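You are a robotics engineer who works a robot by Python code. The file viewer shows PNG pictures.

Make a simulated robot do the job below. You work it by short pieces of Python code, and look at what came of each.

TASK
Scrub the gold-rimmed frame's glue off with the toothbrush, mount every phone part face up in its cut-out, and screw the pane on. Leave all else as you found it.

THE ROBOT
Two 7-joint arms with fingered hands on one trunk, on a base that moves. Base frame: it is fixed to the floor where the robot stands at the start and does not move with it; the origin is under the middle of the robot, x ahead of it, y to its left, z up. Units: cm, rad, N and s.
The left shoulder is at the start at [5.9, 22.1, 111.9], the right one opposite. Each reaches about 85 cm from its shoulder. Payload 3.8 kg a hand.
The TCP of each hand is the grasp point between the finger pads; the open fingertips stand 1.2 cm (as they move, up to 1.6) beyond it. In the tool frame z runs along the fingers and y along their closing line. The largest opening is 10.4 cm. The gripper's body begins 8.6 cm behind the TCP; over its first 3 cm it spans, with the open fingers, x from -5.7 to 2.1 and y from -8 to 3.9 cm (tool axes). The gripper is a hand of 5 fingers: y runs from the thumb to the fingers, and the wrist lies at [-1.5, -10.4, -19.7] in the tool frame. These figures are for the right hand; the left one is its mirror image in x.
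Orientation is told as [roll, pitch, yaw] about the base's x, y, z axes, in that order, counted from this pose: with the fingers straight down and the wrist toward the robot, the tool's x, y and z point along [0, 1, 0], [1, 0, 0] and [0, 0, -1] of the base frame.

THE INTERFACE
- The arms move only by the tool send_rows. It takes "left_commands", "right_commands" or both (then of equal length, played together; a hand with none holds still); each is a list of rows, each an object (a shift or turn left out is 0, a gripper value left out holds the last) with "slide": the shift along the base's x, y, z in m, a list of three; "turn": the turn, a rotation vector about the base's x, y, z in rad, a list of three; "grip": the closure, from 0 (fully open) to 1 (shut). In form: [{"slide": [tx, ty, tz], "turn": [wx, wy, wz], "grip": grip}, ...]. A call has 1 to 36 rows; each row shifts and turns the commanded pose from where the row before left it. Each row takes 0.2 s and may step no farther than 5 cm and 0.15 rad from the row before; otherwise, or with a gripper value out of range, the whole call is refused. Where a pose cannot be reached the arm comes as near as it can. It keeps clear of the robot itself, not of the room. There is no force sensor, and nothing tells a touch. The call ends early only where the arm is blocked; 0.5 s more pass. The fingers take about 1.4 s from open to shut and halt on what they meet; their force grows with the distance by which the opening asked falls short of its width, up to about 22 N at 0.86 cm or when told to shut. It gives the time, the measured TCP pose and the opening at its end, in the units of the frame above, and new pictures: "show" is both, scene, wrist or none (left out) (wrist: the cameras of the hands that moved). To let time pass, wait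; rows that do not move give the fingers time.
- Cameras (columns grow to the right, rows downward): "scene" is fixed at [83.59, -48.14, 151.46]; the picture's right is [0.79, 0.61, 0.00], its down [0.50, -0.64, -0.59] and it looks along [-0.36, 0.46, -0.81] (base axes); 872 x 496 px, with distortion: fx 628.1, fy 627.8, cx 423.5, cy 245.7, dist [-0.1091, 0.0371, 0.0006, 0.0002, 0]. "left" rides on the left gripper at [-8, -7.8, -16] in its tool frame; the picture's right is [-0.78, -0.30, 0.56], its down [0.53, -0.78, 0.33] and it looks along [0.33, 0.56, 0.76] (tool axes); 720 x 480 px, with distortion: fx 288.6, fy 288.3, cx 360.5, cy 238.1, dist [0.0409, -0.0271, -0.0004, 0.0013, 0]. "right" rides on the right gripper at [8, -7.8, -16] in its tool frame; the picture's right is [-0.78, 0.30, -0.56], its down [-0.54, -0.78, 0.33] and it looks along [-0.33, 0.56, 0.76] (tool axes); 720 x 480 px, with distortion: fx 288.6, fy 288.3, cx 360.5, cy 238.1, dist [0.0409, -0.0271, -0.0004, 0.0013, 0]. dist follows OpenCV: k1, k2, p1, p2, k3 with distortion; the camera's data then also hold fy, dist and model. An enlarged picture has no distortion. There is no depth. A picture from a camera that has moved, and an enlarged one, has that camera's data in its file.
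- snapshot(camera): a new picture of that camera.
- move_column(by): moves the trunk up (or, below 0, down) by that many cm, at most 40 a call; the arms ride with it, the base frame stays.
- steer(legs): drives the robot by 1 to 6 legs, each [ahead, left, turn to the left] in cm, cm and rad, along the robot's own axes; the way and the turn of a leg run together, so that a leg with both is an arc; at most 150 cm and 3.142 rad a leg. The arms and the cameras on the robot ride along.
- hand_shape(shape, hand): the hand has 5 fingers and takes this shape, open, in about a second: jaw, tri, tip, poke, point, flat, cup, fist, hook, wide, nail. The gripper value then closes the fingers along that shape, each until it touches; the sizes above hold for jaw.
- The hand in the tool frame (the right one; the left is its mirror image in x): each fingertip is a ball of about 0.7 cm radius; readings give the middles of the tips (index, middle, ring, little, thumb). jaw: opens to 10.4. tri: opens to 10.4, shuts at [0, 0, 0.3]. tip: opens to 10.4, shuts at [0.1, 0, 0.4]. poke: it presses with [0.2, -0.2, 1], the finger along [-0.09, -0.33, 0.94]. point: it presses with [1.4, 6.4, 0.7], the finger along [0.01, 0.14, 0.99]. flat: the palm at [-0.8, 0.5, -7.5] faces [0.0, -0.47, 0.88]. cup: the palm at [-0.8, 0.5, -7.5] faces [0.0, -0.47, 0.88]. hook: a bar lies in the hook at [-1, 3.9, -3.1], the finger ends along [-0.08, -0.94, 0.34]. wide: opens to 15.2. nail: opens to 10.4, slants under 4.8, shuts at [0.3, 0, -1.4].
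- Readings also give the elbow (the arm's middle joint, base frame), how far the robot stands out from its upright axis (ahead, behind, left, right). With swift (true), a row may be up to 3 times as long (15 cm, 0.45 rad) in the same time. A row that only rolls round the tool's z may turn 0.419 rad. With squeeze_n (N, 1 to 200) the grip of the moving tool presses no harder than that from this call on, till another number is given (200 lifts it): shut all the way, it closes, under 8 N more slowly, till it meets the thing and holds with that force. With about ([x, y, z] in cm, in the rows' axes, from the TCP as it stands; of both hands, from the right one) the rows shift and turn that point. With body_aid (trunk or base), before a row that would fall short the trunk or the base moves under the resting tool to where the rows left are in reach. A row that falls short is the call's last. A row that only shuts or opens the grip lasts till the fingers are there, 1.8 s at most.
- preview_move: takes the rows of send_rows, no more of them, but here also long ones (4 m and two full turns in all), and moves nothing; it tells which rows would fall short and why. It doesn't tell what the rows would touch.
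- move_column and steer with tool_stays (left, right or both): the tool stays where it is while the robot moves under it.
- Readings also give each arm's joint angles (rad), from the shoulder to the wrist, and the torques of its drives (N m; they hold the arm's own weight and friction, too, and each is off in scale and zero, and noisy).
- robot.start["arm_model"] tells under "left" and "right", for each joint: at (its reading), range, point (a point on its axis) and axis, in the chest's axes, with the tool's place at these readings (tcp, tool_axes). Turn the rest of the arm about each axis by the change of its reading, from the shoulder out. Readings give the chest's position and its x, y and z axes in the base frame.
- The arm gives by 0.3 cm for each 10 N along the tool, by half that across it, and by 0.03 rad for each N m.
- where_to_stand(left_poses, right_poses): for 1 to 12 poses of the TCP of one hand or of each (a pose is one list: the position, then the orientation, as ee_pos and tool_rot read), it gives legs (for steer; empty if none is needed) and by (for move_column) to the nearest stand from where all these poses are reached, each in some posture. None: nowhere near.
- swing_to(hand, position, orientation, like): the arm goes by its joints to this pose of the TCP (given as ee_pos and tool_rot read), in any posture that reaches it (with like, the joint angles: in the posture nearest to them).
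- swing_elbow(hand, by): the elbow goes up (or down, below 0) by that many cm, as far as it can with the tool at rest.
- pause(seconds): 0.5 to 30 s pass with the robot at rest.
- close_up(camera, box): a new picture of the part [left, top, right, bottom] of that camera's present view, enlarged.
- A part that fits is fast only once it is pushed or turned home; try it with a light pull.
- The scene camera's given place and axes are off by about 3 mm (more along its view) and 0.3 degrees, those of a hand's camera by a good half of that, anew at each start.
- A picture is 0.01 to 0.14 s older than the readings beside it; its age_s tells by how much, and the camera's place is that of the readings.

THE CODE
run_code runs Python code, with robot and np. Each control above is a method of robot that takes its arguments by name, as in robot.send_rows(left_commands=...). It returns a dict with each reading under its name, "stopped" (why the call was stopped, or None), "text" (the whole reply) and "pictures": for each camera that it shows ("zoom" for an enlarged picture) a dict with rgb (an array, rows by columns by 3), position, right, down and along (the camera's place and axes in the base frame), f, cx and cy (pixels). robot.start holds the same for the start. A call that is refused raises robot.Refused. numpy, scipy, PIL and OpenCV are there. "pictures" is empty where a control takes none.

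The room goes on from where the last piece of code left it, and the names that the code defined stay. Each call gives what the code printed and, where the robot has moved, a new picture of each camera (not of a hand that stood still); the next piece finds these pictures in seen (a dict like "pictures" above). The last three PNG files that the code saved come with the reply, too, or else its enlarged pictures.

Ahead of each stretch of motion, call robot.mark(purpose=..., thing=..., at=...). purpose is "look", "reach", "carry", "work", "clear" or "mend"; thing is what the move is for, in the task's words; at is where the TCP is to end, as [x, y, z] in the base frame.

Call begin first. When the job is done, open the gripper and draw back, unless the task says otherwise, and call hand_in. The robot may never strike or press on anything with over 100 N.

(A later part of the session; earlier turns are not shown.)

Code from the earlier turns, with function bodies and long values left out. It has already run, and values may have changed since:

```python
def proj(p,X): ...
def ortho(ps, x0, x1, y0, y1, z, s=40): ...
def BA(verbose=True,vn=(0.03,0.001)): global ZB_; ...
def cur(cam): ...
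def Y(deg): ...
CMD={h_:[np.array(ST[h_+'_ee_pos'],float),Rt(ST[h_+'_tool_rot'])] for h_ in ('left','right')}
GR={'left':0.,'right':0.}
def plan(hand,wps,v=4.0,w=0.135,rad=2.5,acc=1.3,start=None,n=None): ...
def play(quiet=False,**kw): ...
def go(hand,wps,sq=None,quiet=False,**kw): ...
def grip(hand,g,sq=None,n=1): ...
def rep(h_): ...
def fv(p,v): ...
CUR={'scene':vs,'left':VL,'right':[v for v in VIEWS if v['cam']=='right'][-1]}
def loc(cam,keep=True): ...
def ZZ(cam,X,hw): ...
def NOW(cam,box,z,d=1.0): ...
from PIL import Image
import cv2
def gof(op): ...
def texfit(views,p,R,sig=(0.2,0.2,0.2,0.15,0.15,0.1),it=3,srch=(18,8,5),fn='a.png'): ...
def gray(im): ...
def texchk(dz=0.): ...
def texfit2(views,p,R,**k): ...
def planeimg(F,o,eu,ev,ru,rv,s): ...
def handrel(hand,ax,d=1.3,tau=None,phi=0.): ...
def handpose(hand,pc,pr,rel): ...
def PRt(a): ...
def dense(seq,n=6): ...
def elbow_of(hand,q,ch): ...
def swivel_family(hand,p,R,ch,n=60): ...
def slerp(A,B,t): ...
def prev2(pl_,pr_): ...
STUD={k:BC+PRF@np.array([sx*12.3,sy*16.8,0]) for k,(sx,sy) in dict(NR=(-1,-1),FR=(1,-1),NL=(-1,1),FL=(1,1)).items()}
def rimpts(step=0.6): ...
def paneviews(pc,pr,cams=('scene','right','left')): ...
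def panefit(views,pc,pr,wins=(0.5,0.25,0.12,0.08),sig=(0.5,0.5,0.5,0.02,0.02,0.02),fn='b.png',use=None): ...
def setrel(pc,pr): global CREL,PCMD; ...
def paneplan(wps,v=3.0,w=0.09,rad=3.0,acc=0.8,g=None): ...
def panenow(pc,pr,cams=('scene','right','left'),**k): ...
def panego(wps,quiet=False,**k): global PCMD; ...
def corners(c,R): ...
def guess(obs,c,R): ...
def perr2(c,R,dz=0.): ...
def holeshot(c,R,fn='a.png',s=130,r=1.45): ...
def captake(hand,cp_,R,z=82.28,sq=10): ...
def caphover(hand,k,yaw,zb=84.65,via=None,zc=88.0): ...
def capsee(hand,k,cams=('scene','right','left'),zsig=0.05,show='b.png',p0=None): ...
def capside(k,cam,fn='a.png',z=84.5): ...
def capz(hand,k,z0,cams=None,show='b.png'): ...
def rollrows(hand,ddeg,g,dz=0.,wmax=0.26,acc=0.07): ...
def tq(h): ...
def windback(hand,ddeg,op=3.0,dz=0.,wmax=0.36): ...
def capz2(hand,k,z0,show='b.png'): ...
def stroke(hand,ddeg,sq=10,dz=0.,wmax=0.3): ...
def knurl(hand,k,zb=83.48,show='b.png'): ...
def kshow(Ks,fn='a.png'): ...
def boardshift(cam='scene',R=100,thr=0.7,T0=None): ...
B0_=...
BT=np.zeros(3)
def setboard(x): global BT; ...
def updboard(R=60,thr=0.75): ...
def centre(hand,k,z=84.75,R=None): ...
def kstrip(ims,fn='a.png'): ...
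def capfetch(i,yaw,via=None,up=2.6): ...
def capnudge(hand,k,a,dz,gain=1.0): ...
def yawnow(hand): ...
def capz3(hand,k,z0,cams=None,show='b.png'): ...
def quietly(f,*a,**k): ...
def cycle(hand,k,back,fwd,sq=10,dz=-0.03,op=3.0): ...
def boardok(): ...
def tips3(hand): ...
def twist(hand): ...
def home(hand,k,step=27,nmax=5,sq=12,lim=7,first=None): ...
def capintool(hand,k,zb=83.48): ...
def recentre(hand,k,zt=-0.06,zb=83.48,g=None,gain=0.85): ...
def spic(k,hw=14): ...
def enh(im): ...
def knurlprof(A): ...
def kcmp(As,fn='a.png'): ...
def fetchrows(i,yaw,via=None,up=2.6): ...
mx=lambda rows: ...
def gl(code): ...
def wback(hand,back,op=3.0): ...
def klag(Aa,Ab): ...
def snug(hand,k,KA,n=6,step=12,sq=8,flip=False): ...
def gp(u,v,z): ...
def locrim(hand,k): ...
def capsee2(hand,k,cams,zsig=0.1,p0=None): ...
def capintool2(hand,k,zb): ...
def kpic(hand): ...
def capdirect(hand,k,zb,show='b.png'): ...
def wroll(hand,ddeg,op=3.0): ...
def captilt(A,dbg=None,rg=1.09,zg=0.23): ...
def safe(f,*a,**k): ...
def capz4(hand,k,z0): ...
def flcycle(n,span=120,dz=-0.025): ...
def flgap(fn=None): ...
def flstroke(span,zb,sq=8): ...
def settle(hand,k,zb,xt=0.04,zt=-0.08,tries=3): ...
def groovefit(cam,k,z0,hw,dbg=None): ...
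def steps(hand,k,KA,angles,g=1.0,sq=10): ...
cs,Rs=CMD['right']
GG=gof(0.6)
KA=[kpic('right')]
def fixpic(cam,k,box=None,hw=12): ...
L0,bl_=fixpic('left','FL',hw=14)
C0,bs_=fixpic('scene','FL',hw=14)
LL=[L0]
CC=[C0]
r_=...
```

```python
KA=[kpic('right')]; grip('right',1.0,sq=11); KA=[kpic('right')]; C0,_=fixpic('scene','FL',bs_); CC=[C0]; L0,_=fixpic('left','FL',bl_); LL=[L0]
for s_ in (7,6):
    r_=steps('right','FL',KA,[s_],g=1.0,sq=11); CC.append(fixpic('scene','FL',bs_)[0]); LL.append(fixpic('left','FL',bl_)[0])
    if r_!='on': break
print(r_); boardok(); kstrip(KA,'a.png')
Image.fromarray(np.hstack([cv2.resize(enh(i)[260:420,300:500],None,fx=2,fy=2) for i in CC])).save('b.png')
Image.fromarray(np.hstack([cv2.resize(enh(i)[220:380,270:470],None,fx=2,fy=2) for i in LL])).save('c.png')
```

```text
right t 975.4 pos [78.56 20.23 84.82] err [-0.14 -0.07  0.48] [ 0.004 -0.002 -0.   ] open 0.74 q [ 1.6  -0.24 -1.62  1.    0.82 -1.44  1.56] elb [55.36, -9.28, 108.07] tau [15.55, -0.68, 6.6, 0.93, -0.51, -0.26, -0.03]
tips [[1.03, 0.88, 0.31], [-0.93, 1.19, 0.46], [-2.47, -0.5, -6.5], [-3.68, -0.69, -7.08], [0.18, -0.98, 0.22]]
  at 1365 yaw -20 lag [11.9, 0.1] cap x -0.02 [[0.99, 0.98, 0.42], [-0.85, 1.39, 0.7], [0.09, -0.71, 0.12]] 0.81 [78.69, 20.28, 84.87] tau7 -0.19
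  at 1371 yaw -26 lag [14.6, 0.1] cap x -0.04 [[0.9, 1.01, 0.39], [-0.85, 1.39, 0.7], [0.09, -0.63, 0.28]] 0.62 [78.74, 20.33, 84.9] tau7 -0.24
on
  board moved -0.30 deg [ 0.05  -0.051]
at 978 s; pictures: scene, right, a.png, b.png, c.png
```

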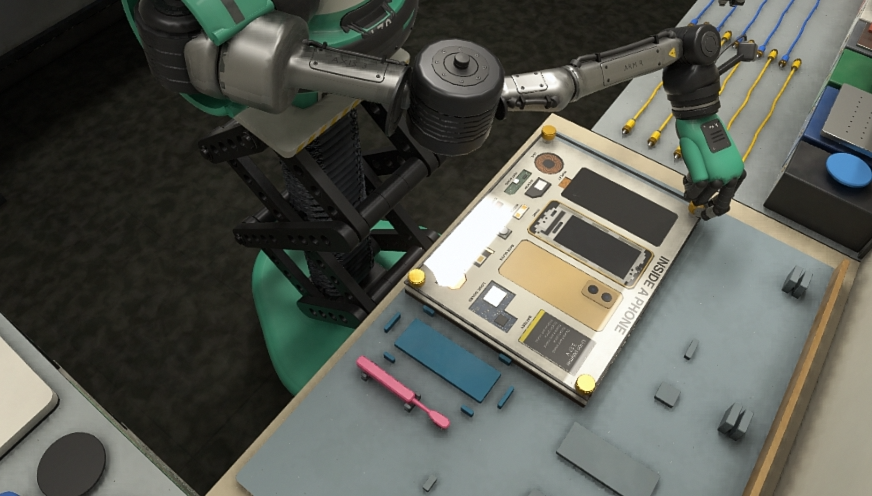

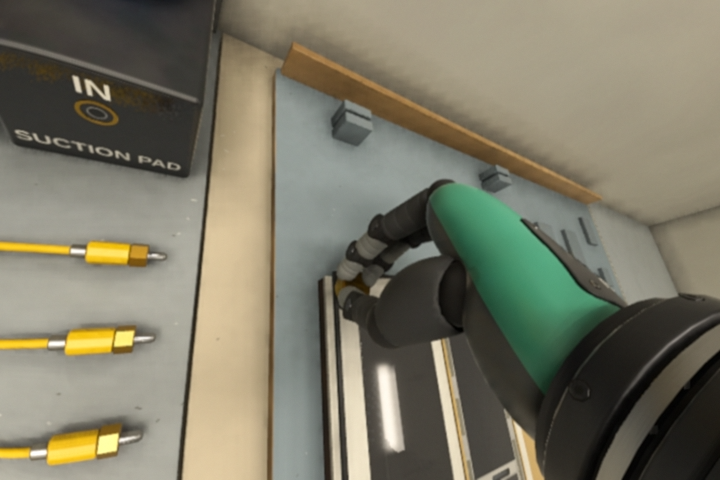

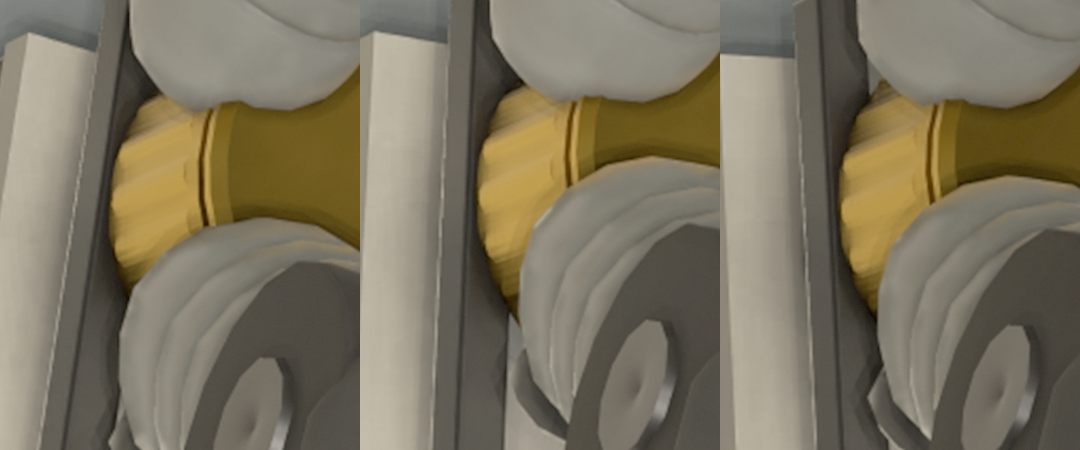

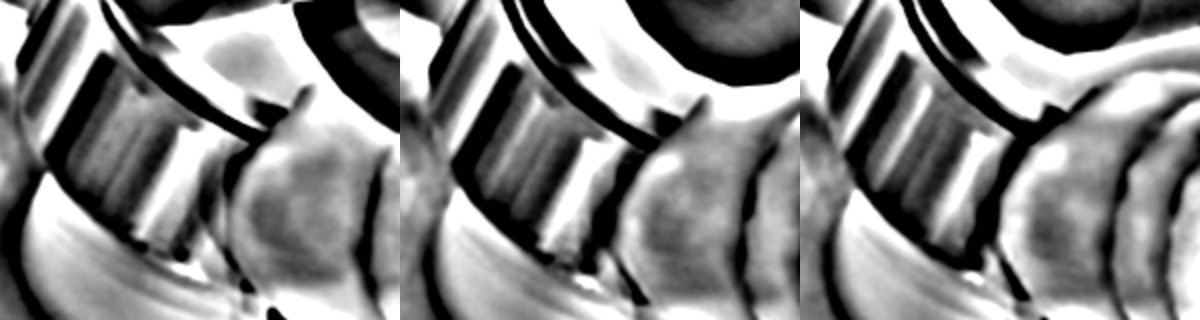

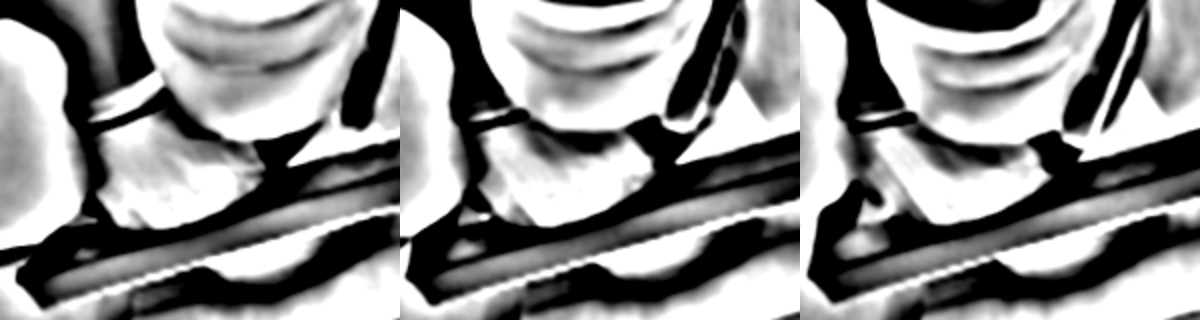

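```python
cs,Rs=CMD['right']; g=gof(3.6)
play(right=[(cs+[0,0,0.3],Rs,g)],quiet=True); boardok()
c_=np.array([STUD['FL'][0]-0.05,STUD['FL'][1],cs[2]+0.9]); R=Y(62)
go('right',[(c_,R,g,0.8)],w=0.14); boardok(); loc('left')
for k in ('NL','FL','NR','FR'):
    groovefit('scene',k,83.52,16,'a.png' if k=='FL' else None)
    if k in ('NL','FL'): groovefit('left',k,83.5,20 if k=='FL' else 30)
print('FL',safe(capz3,'right','FL',83.52,show='b.png'),'in all',np.degrees(BT[0]).round(2),BT[1:].round(2))
```

```text
board moved -0.02 deg [ 0.001 -0.001]
right t 981.9 pos [79.02 19.99 85.56] err [ 0.13 -0.05  0.32] [0.001 0.003 0.006] open 3.41 q [ 1.56  0.04 -1.48  1.09  1.4  -0.91 -0.05] elb [56.59, -16.76, 106.5] tau [19.14, -1.86, 10.43, 1.62, 0.25, 0.99, -0.03]
  board moved 0.01 deg [-0.003  0.001]
left 6 labels, mean off [-0.077  0.084  0.   ] sd [0.037 0.022 0.   ]
  left tcp [65.91 49.89 99.11] vs cmd [-0.09 -0.11  0.11] dn [-0.024  0.009 -0.069  0.    -0.    -0.001]
scene NL n 36 angles -57.0 66.0 z 83.578 at 0: 83.589 slope/60deg -0.041
left NL n 40 angles -66.0 66.0 z 83.530 at 0: 83.530 slope/60deg -0.011
scene FL n 33 angles -30.0 66.0 z 83.590 at 0: 83.600 slope/60deg -0.044
left FL n 44 angles -66.0 66.0 z 83.535 at 0: 83.537 slope/60deg 0.034
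scene NR n 43 angles -60.0 66.0 z 83.575 at 0: 83.571 slope/60deg -0.011
scene FR n 40 angles -60.0 66.0 z 83.575 at 0: 83.568 slope/60deg -0.033
FL 83.51612998163476 in all -0.5 [-1.75 -2.27]
at 982 s; pictures: scene, right, a.png, b.png
```

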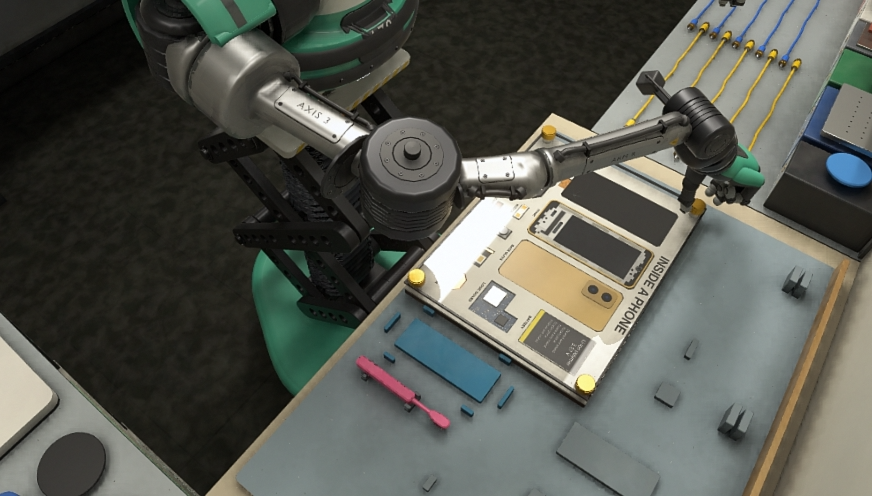

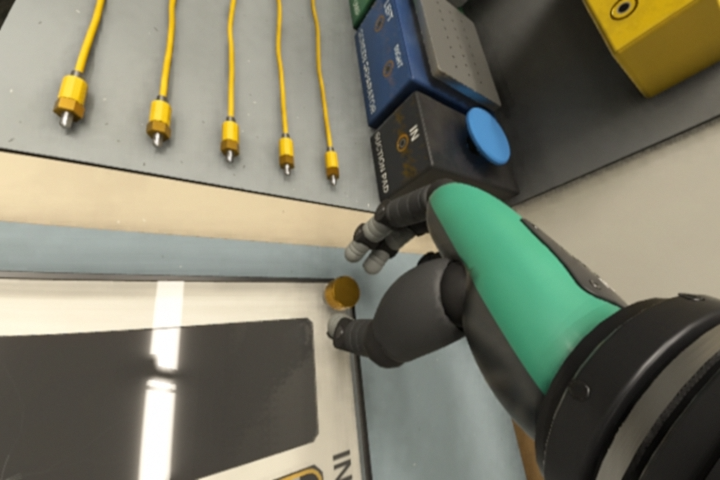

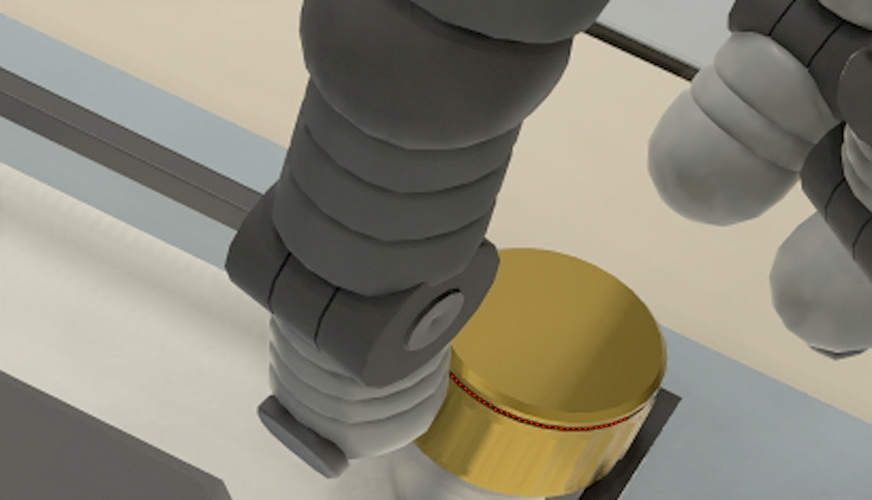

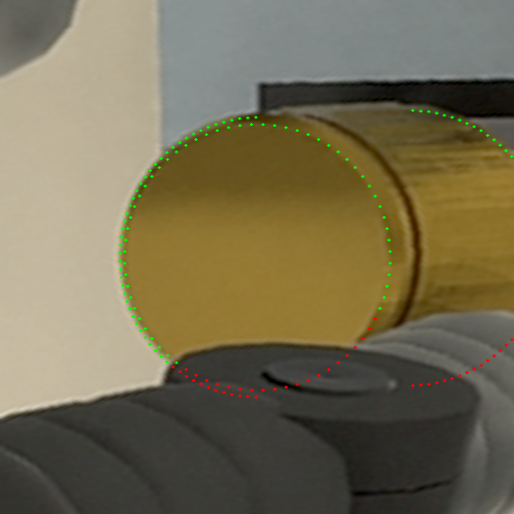

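```python
robot.mark(purpose='work',thing='screw cap of the pane (far left)',at=[*map(float,STUD['FL'][:2]),84.72])
GR['right']=gof(3.0)
ok=settle('right','FL',83.49,xt=0.0,zt=0.03,tries=2); print(ok); rep('right')
```

```text
tcp [79.09 20.02 85.66] cap seen at [0.06 0.01] cap top in tool [ 0.09 -0.02  0.98] [53, 28, 45]
  tcp [78.84 20.05 84.78] cap seen at [-0.05  0.03] cap top in tool [-0.03  0.04  0.1 ] [2, 51, 14, 41]
True
right t 983.2 pos [78.89 20.04 84.8 ] err [0.1  0.01 0.46] [0.001 0.003 0.004] open 2.87 q [ 1.54  0.04 -1.49  1.09  1.38 -0.9  -0.04] elb [56.66, -16.96, 106.06] tau [19.5, -1.23, 10.04, 2.02, 0.18, 1.12, 0.03]
at 983 s; pictures: scene, right, b.png
```

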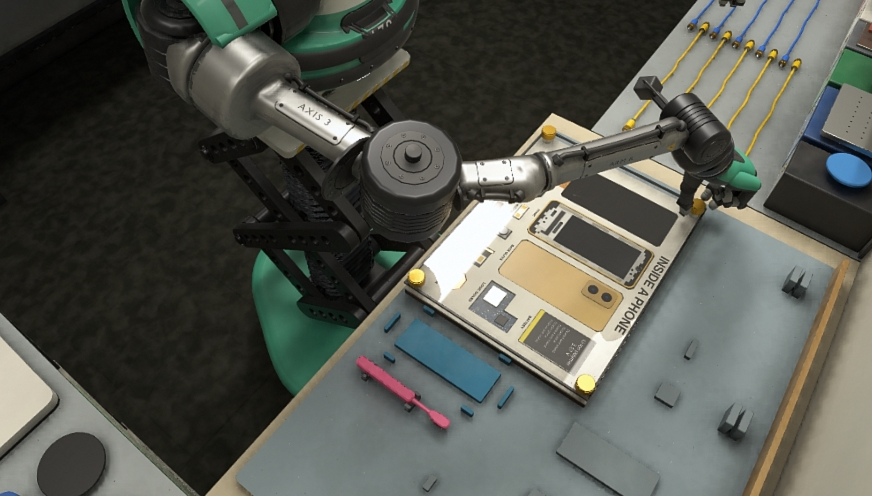

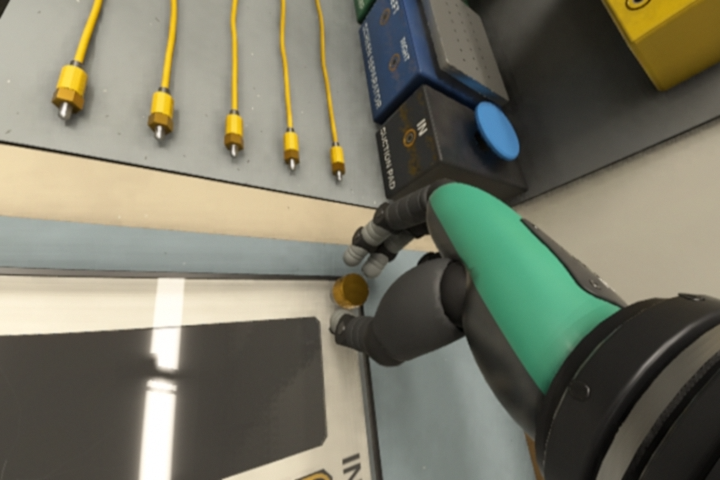

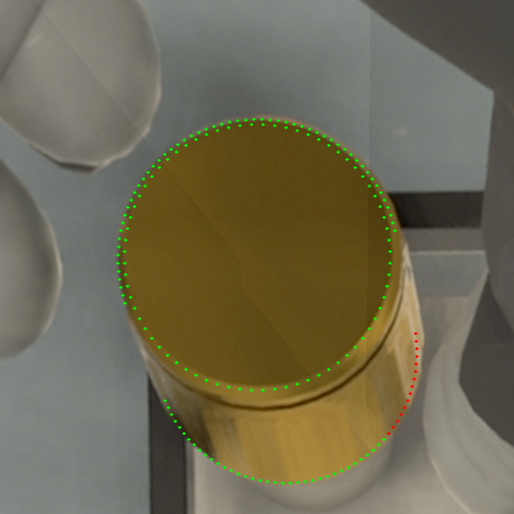

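```python
cs,Rs=CMD['right']; GG=gof(0.5)
play(right=[(cs+[0,0,-0.08],Rs,GG)],squeeze_n=11); print(tips3('right').tolist()); KA=[kpic('right')]
C0,bs_=fixpic('scene','FL',hw=14); CC=[C0]
for s_ in (14,12):
    r_=steps('right','FL',KA,[s_],g=GG,sq=11); CC.append(fixpic('scene','FL',bs_)[0])
    if r_!='on': break
print(r_); boardok(); kcmp(KA)
Image.fromarray(np.hstack([cv2.resize(enh(i)[230:410,350:560],None,fx=2,fy=2) for i in CC])).save('b.png')
```

```text
right t 984.3 pos [78.9  19.94 84.73] err [ 0.11 -0.09  0.47] [0.    0.001 0.002] open 1.1 q [ 1.54  0.03 -1.49  1.08  1.38 -0.9  -0.05] elb [56.33, -16.66, 106.16] tau [17.8, -1.43, 8.87, 2.13, 0.28, 0.53, 0.05]
[[0.91, 1.01, 0.34], [-0.84, 1.23, 0.49], [-0.04, -1.52, 0.25]]
  at 1385 yaw 48 lag None cap x -0.63 [[0.84, 0.16, 0.19], [-0.91, 1.42, 0.32], [0.23, -0.89, 0.08]] 0.98 [78.47, 20.4, 84.74] tau7 -0.33
off
  board moved -0.16 deg [ 0.048 -0.023]
Traceback (most recent call last):
  File "code399", line 7, in <module>
    print(r_); boardok(); kcmp(KA)
                          ~~~~^^^^
  File "code329", line 22, in kcmp
    U=[knurlprof(A) for A in As]; print('apex',[round(u[1]) for u in U])
       ~~~~~~~~~^^^
  File "code329", line 17, in knurlprof
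    c=np.polyfit(pts[m,1],pts[m,0],2); r=pts[:,0]-np.polyval(c,pts[:,1]); m=np.abs(r)<max(2.5,2*np.median(np.abs(r)))
                 ~~~^^^^^
IndexError: too many indices for array: array is 1-dimensional, but 2 were indexed
at 985 s; pictures: scene, right, 11074_zoom.png, 11075_zoom.png, 11076_zoom.png
```

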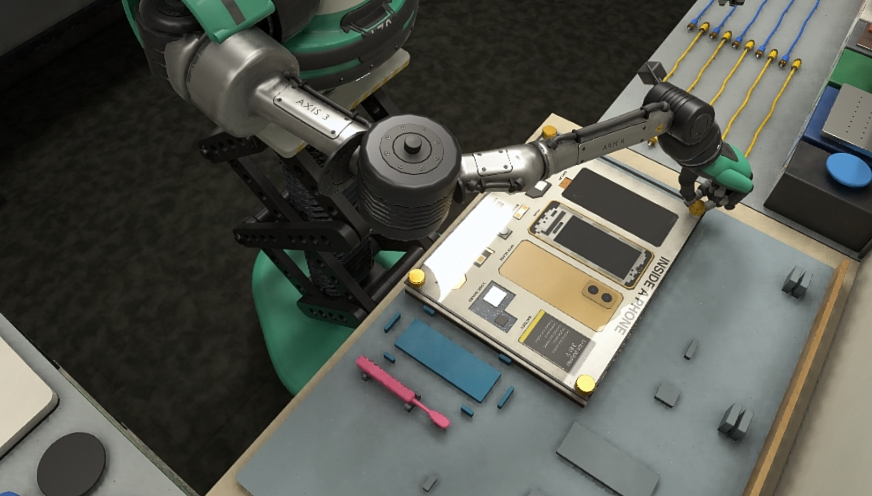

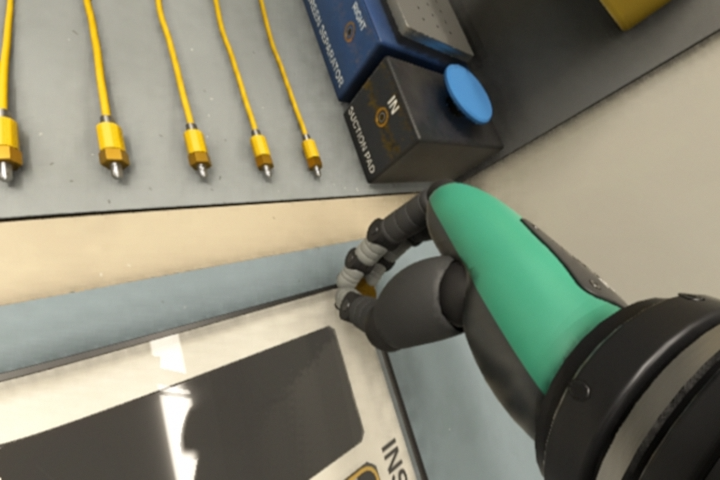

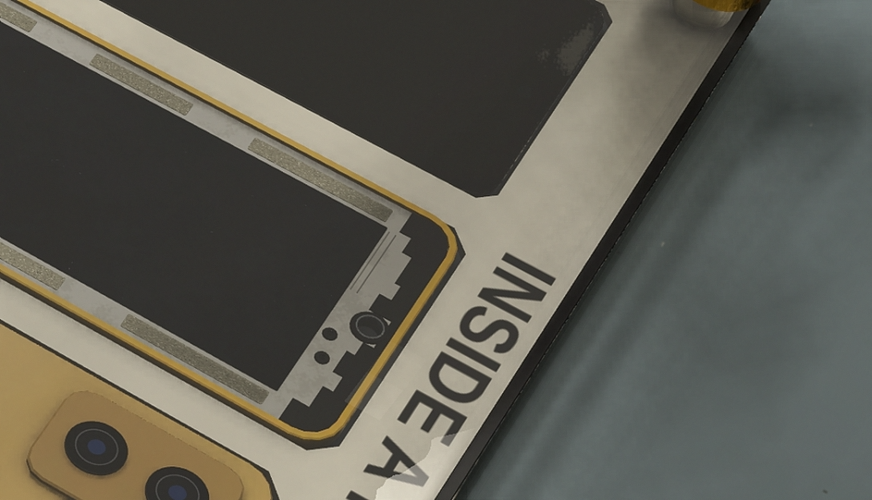

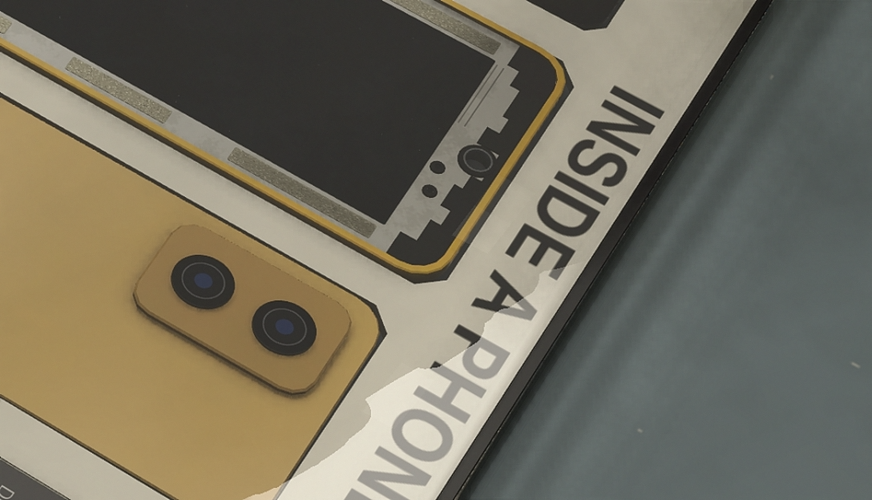

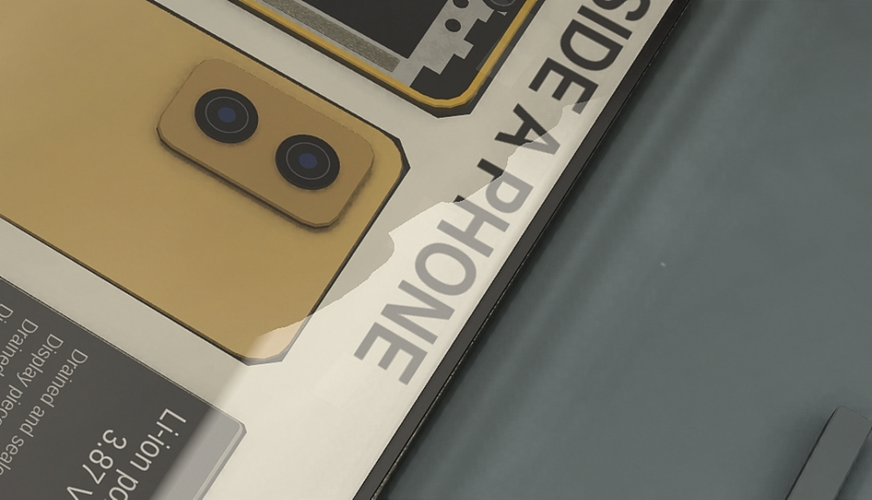

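```python
def sideview(cam,k,hw=16,rr=0.0):
    """picture resampled on the upright plane through the stud's axis, facing the camera"""
    q=ZZ(cam,np.array([*STUD[k][:2],83.4]),hw); d=(np.array(q['position'])-STUD[k])[:2]; d/=np.linalg.norm(d); n=np.array([-d[1],d[0]])
    U,Z=np.meshgrid(np.arange(-1.5,1.5,0.01),np.arange(86.8,80.4,-0.01))
    P=np.c_[STUD[k][0]+U.ravel()*n[0],STUD[k][1]+U.ravel()*n[1],Z.ravel()]
    u=proj(q,P).reshape(*U.shape,2).astype(np.float32); im=cv2.remap(q['rgb'],u[...,0],u[...,1],cv2.INTER_CUBIC)
    v=np.array(q['position'])-[*STUD[k][:2],83.4]; return np.clip(255*(im/255.)**0.7,0,255).astype(np.uint8),v[2]/np.linalg.norm(v[:2])
SV={k:sideview('scene',k) for k in ('NR','FR','NL','FL')}
print({k:round(v[1],3) for k,v in SV.items()})
Image.fromarray(np.hstack([v[0] for v in SV.values()])).save('a.png')
```

```text
{'NR': np.float64(1.551), 'FR': np.float64(1.978), 'NL': np.float64(0.933), 'FL': np.float64(1.005)}
at 985 s; pictures: a.png
```

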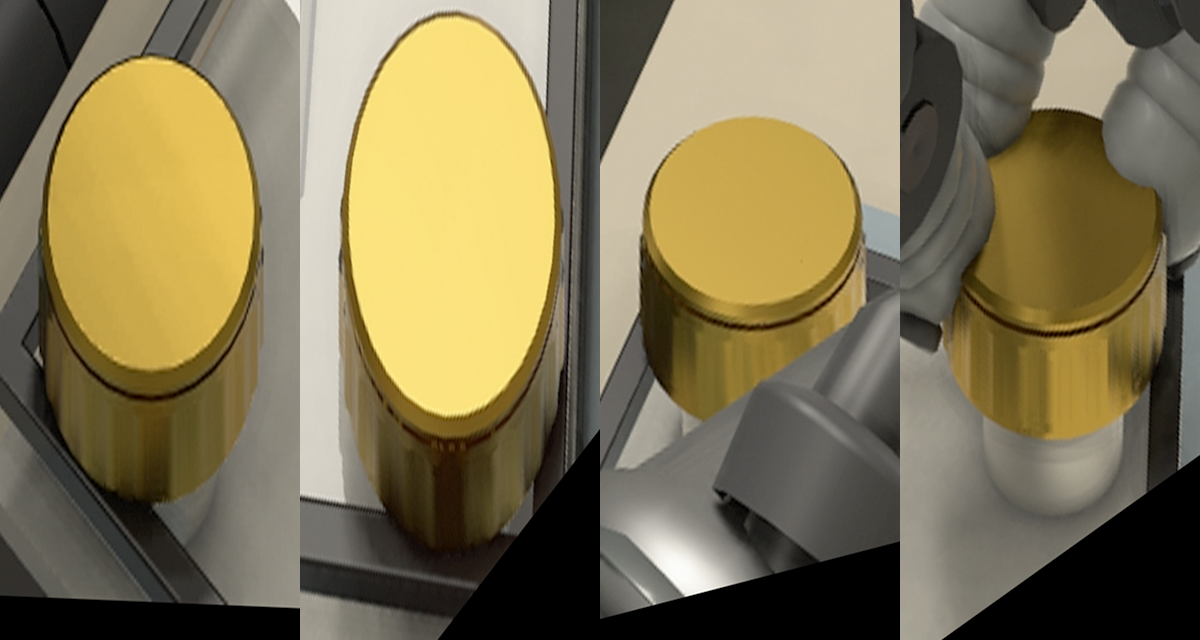

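```python
cs,Rs=CMD['right']; boardok()
need=B0_['STUD']['FL']-STUD['FL']; print('FL has to go by',need.round(2))
c0_=np.array([STUD['FL'][0]-0.08,STUD['FL'][1]-0.04,cs[2]-0.03]); GG=gof(1.2)
robot.mark(purpose='mend',thing='board with the pane',at=[*map(float,B0_['STUD']['FL'][:2]),84.72])
play(right=[(c0_,Rs,gof(2.8)),(c0_,Rs,GG)],squeeze_n=10); print(tips3('right').tolist())
u_=need/np.linalg.norm(need); tg=c0_+need*0.55+u_*0.35
go('right',[(tg,Rs,GG,0.4)],sq=10); print(tips3('right').tolist())
quietly(updboard,R=120,thr=0.7); boardok(); print('in all',np.degrees(BT[0]).round(2),BT[1:].round(2)); Image.fromarray(kpic('right')).save('a.png')
```

```text
board moved 0.00 deg [-0. -0.]
FL has to go by [1.51 2.43 0.  ]
right t 987.1 pos [78.91 19.81 84.68] err [-0.04 -0.14  0.45] [ 0.002  0.002 -0.001] open 1.62 q [ 1.58  0.05 -1.57  1.18  1.2  -0.89  0.39] elb [56.83, -17.24, 106.84] tau [17.89, -1.57, 9.18, 1.35, -0.09, 1.19, -0.06]
[[0.85, 1.12, 0.33], [-0.89, 1.38, 0.31], [0.0, -1.19, 0.26]]
right t 988.7 pos [79.79 21.29 84.73] err [-0.18 -0.29  0.5 ] [-0.001  0.008 -0.001] open 1.3 q [ 1.58 -0.03 -1.56  1.06  1.23 -0.89  0.33] elb [56.46, -15.01, 107.03] tau [18.15, -2.08, 9.18, 1.24, -0.36, 2.45, 0.04]
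[[0.78, 1.04, 0.3], [-0.86, 1.26, 0.34], [-0.01, -1.82, 0.43]]
  board moved 0.01 deg [0.001 0.001]
in all -0.8 [-1.01 -1.41]
at 989 s; pictures: scene, right, a.png
```

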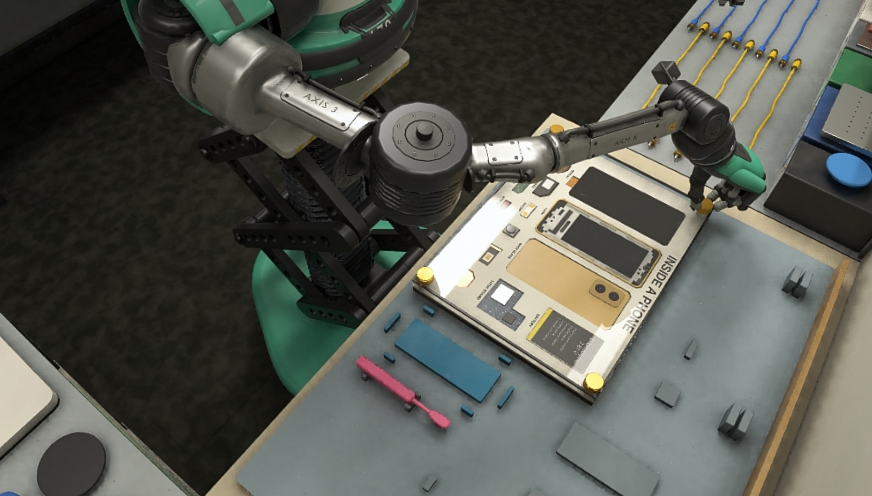

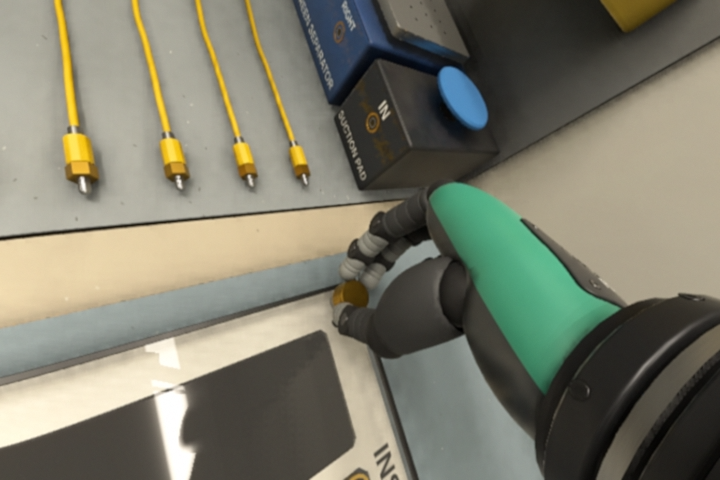

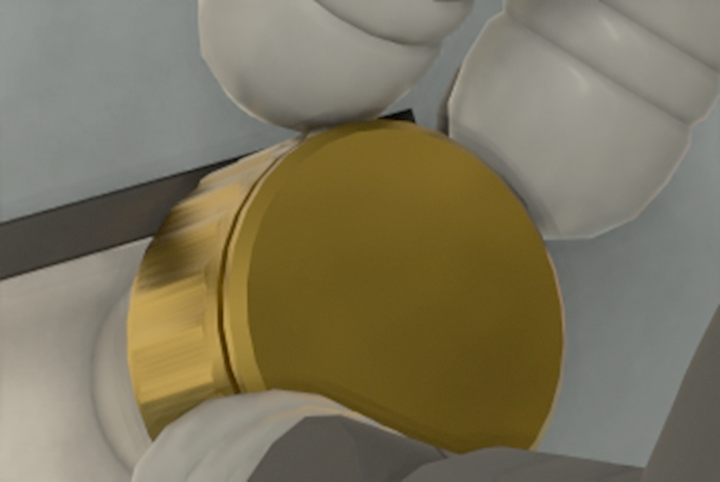

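```python
cs,Rs=CMD['right']; d=np.r_[-BT[1:],0]
go('right',[(cs+d,Rs,GG,0.4)],sq=10); print(tips3('right').tolist())
quietly(updboard,R=120,thr=0.7); boardok(); print('in all',np.degrees(BT[0]).round(2),BT[1:].round(2)); Image.fromarray(kpic('right')).save('a.png')
```

```text
right t 990.3 pos [80.7  23.16 84.68] err [-0.28  0.17  0.45] [0.004 0.006 0.001] open 1.4 q [ 1.57 -0.12 -1.54  0.92  1.25 -0.88  0.26] elb [56.13, -12.58, 106.91] tau [18.7, 0.56, 6.96, -0.2, -1.07, 0.72, -0.44]
[[0.78, 1.3, 0.33], [-0.93, 1.23, 0.34], [0.48, -1.44, 0.37]]
  board moved -0.01 deg [0.    0.002]
in all -1.25 [-0.7  -1.13]
at 990 s; pictures: scene, right, a.png
```

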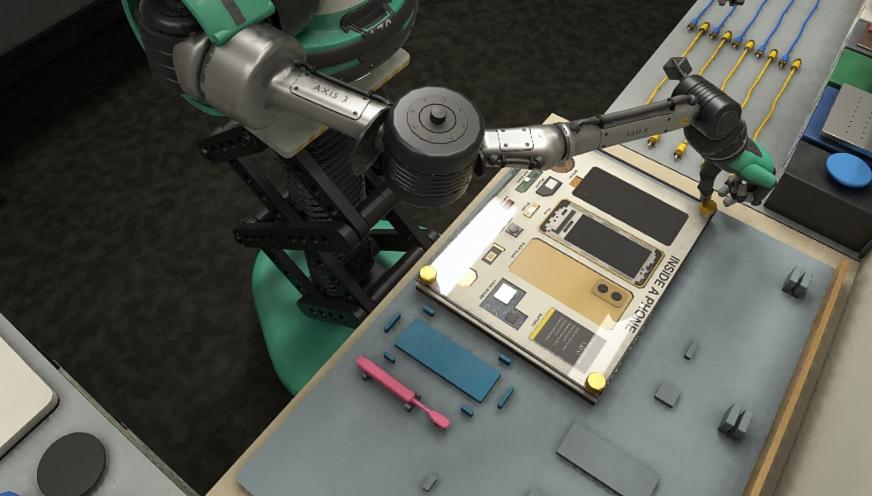

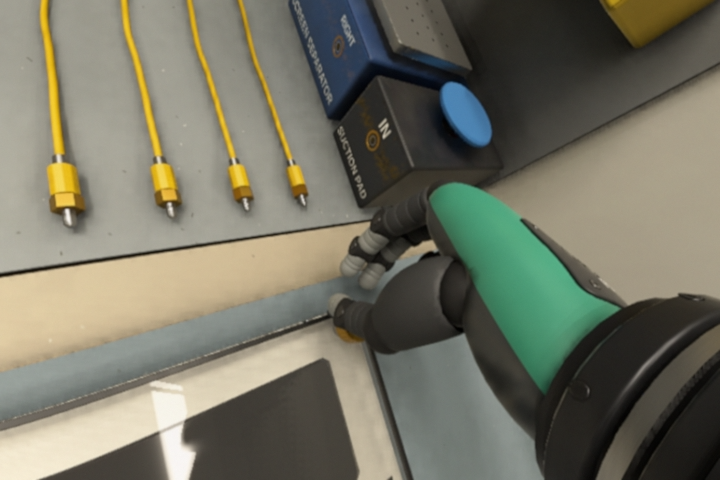

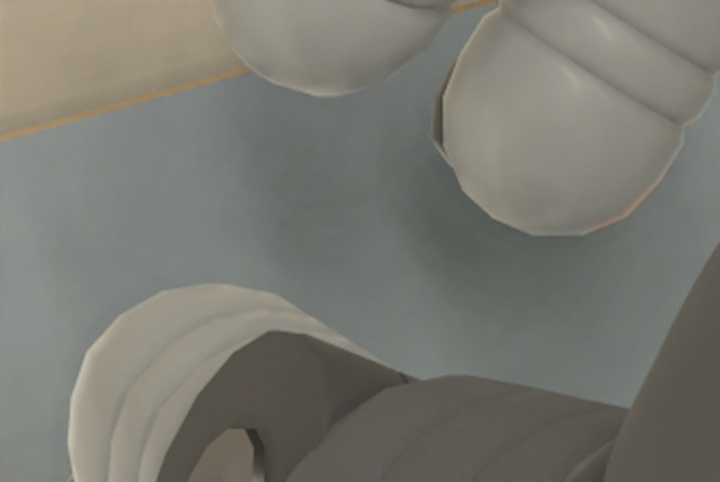

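```python
cs,Rs=CMD['right']; g=gof(9.0); RP=np.array([58,-33,103.]); off=Rs@np.array([0.45,0.1,0])
rr=plan('right',[(cs+off+[0,0,0.6],Rs,GG,0.7),(cs+off+[0,0,4.2],Rs,gof(2.0),1.5),(np.array([70,-4,97.]),Y(46),gof(6),4),(RP,Y(45),g,4)],rad=2.0)
cl,Rl=CMD['left']; g0=GR['left']; rl=[(cl,Rl,g0+(g-g0)*min(1,max(0,(i-8)/8))) for i in range(len(rr))]
t=prev2(rl,rr); print(len(rr),t)
if 'every row' in t:
    robot.mark(purpose='clear',thing='pane',at=[float(x) for x in RP])
    play(left=rl,right=rr); boardok(); print('in all',np.degrees(BT[0]).round(2),BT[1:].round(2))
    loc('left'); loc('right')
    for k in ('NL','FL','NR','FR'):
        for cam in ('scene','left','right'): 
            r_,s_=quietly(safe,groovefit,cam,k,83.52,16 if cam=='scene' else 20); print(k,cam,None if r_ is None else round(r_,3),end='   ')
        print()
    Image.fromarray(ortho(NOW('scene',(52,85,-16,26),82),52,85,-16,26,ZB_,s=24)).save('a.png')
```

```text
22 every row is in reach
left t 995.3 pos [65.92 49.91 98.95] err [-0.08 -0.09 -0.05] [ 0.001 -0.004 -0.   ] open 9.12 q [ 1.95  1.62 -1.56  1.57  2.1  -1.42 -1.  ] elb [29.15, 54.78, 112.0] tau [6.78, -1.76, 8.49, -0.45, 0.73, 0.47, -0.16]
right t 995.3 pos [ 58.08 -33.04 103.29] err [ 0.08 -0.04  0.29] [ 0.001 -0.001  0.002] open 8.97 q [ 1.79  1.9  -1.25  2.15  2.07 -1.31 -0.49] elb [20.83, -47.46, 112.09] tau [4.31, -1.13, 9.95, -0.2, 0.41, 1.02, 0.06]
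  board moved -0.16 deg [ 0.042 -0.043]
in all -1.41 [-0.66 -1.17]
left 8 labels, mean off [-0.088 -0.027  0.   ] sd [0.013 0.015 0.   ]
  left tcp [65.92 49.89 99.1 ] vs cmd [-0.08 -0.11  0.1 ] dn [-0.034 -0.014 -0.057  0.001 -0.001 -0.001]
right 18 labels, mean off [-0.087 -0.061  0.   ] sd [0.033 0.034 0.   ]
  right tcp [ 58.03 -33.01 103.32] vs cmd [ 0.03 -0.01  0.32] dn [-0.011  0.022 -0.032  0.001  0.001  0.001]
NL scene 83.583   NL left 83.517   NL right None   
FL scene 83.601   FL left 83.53   FL right 83.584   
NR scene 83.562   NR left None   NR right 83.562   
FR scene 83.571   FR left None   FR right 83.592
at 995 s; pictures: scene, right, left, a.png
```

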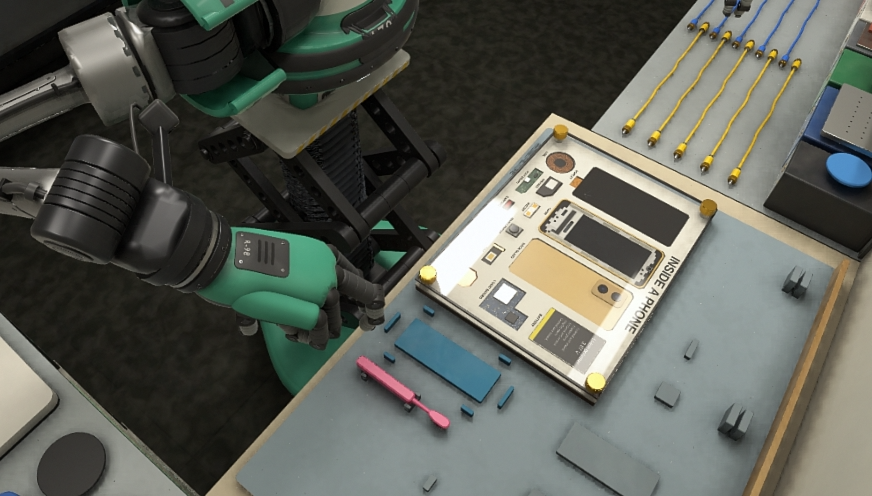

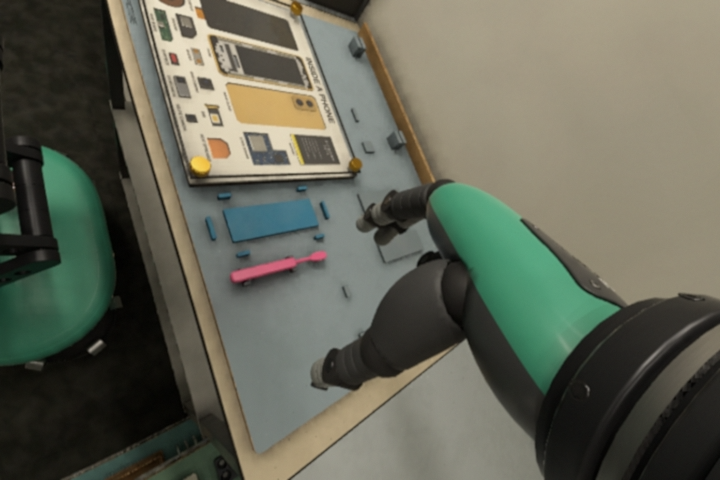

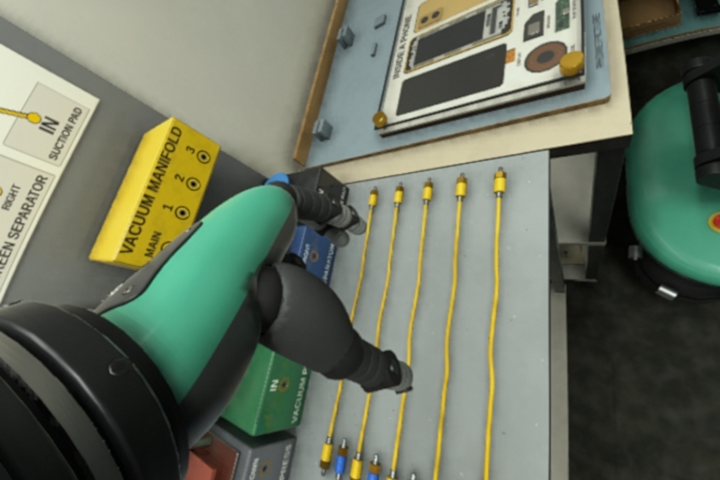

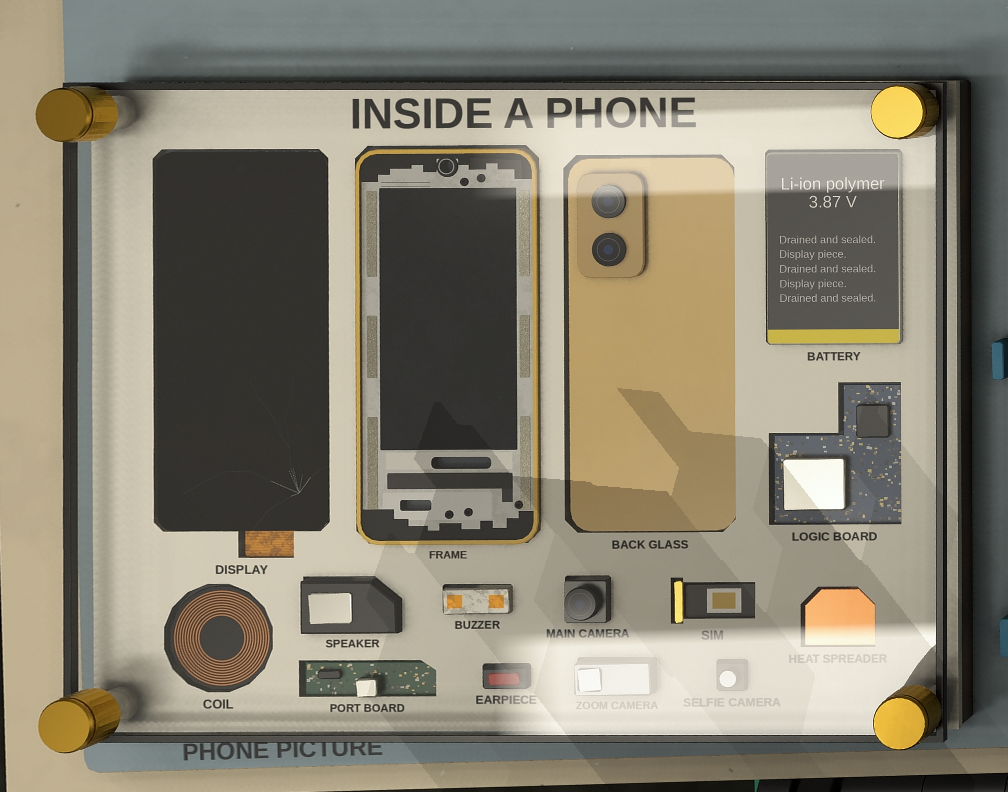

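```python
Fr=NOW('right',(53.5,66,-13,22),82.3); Fs_=NOW('scene',(53.5,66,-13,22),82.3)
im=np.vstack([ortho(F_,54,65,-12.5,21,ZB_,s=38) for F_ in (Fs_,Fr)]); Image.fromarray(im).save('a.png')
F2=NOW('scene',(62,81,-13,22),82.3); Image.fromarray(ortho(F2,62,80.5,-12.5,21,ZB_,s=38)).save('b.png')
a=robot.close_up(camera='scene',box=[330,290,560,440])['pictures']['zoom']['rgb']; Image.fromarray(a).save('c.png')
```

```text
at 995 s; pictures: a.png, b.png, c.png
```

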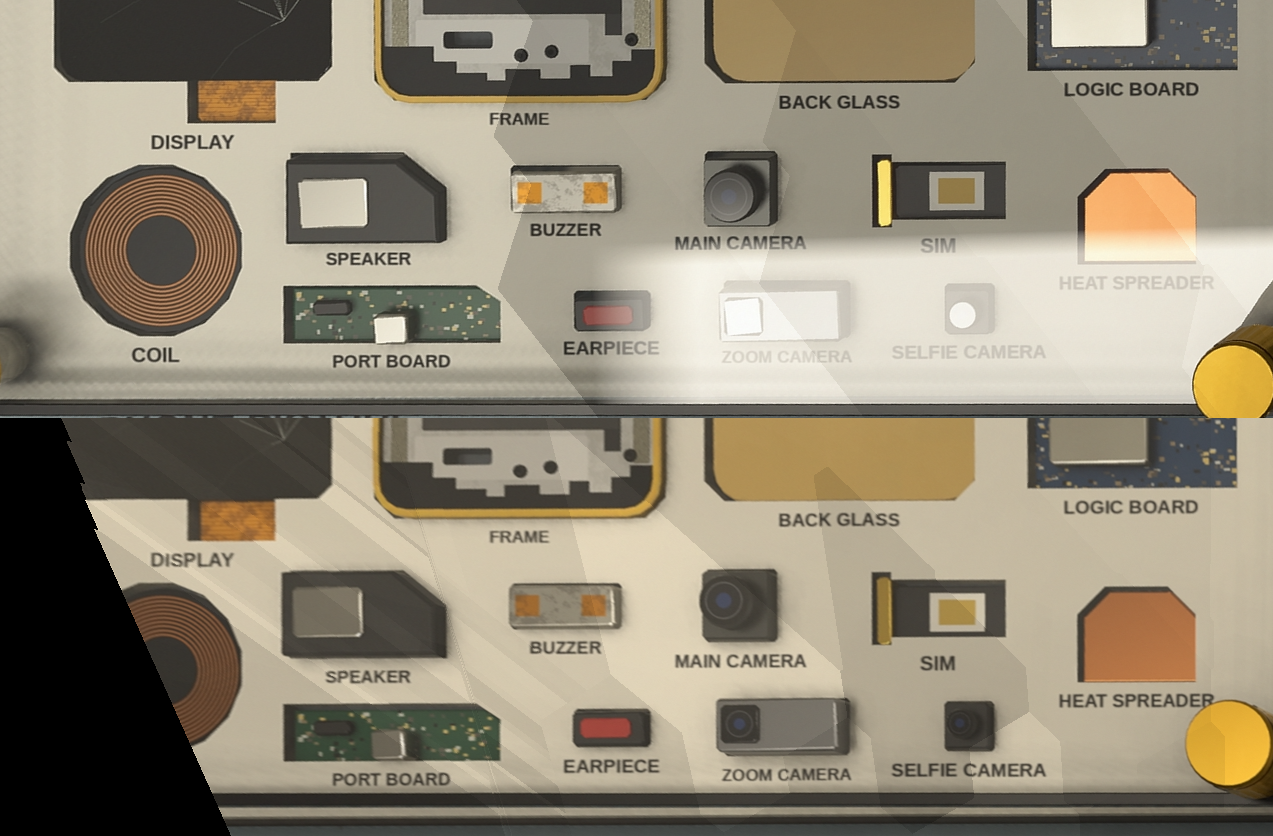

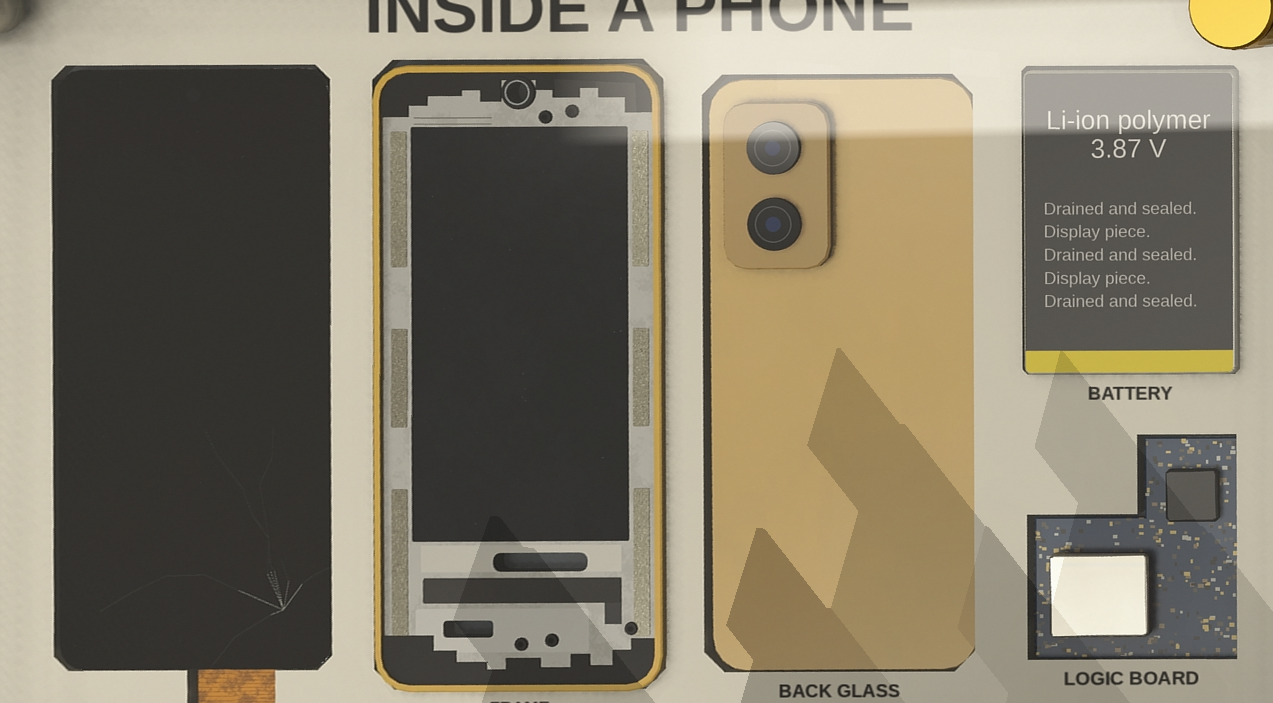

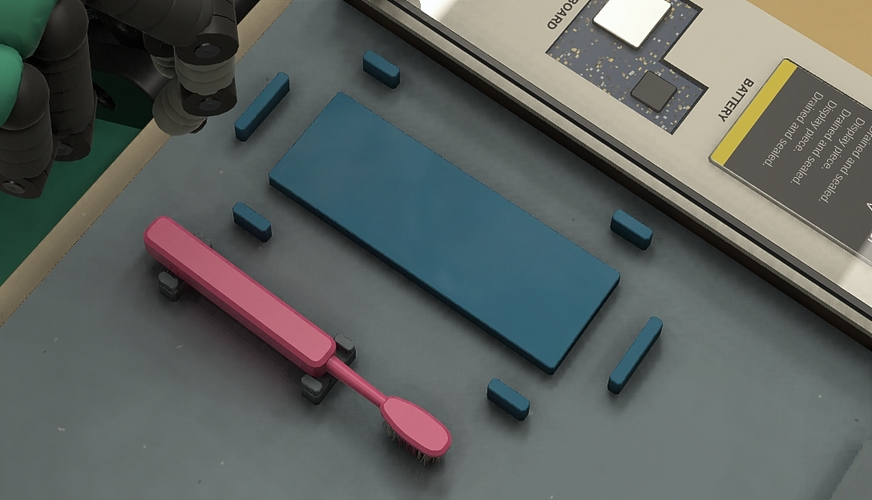

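```python
from PIL import Image
r = robot.snapshot(camera="scene")
Image.fromarray(r["pictures"]["scene"]["rgb"]).resize((1744,992), Image.LANCZOS).save("final_scene.png")
print(r["text"][:1500])
```

```text
taken
at 995 s; pictures: final_scene.png
```

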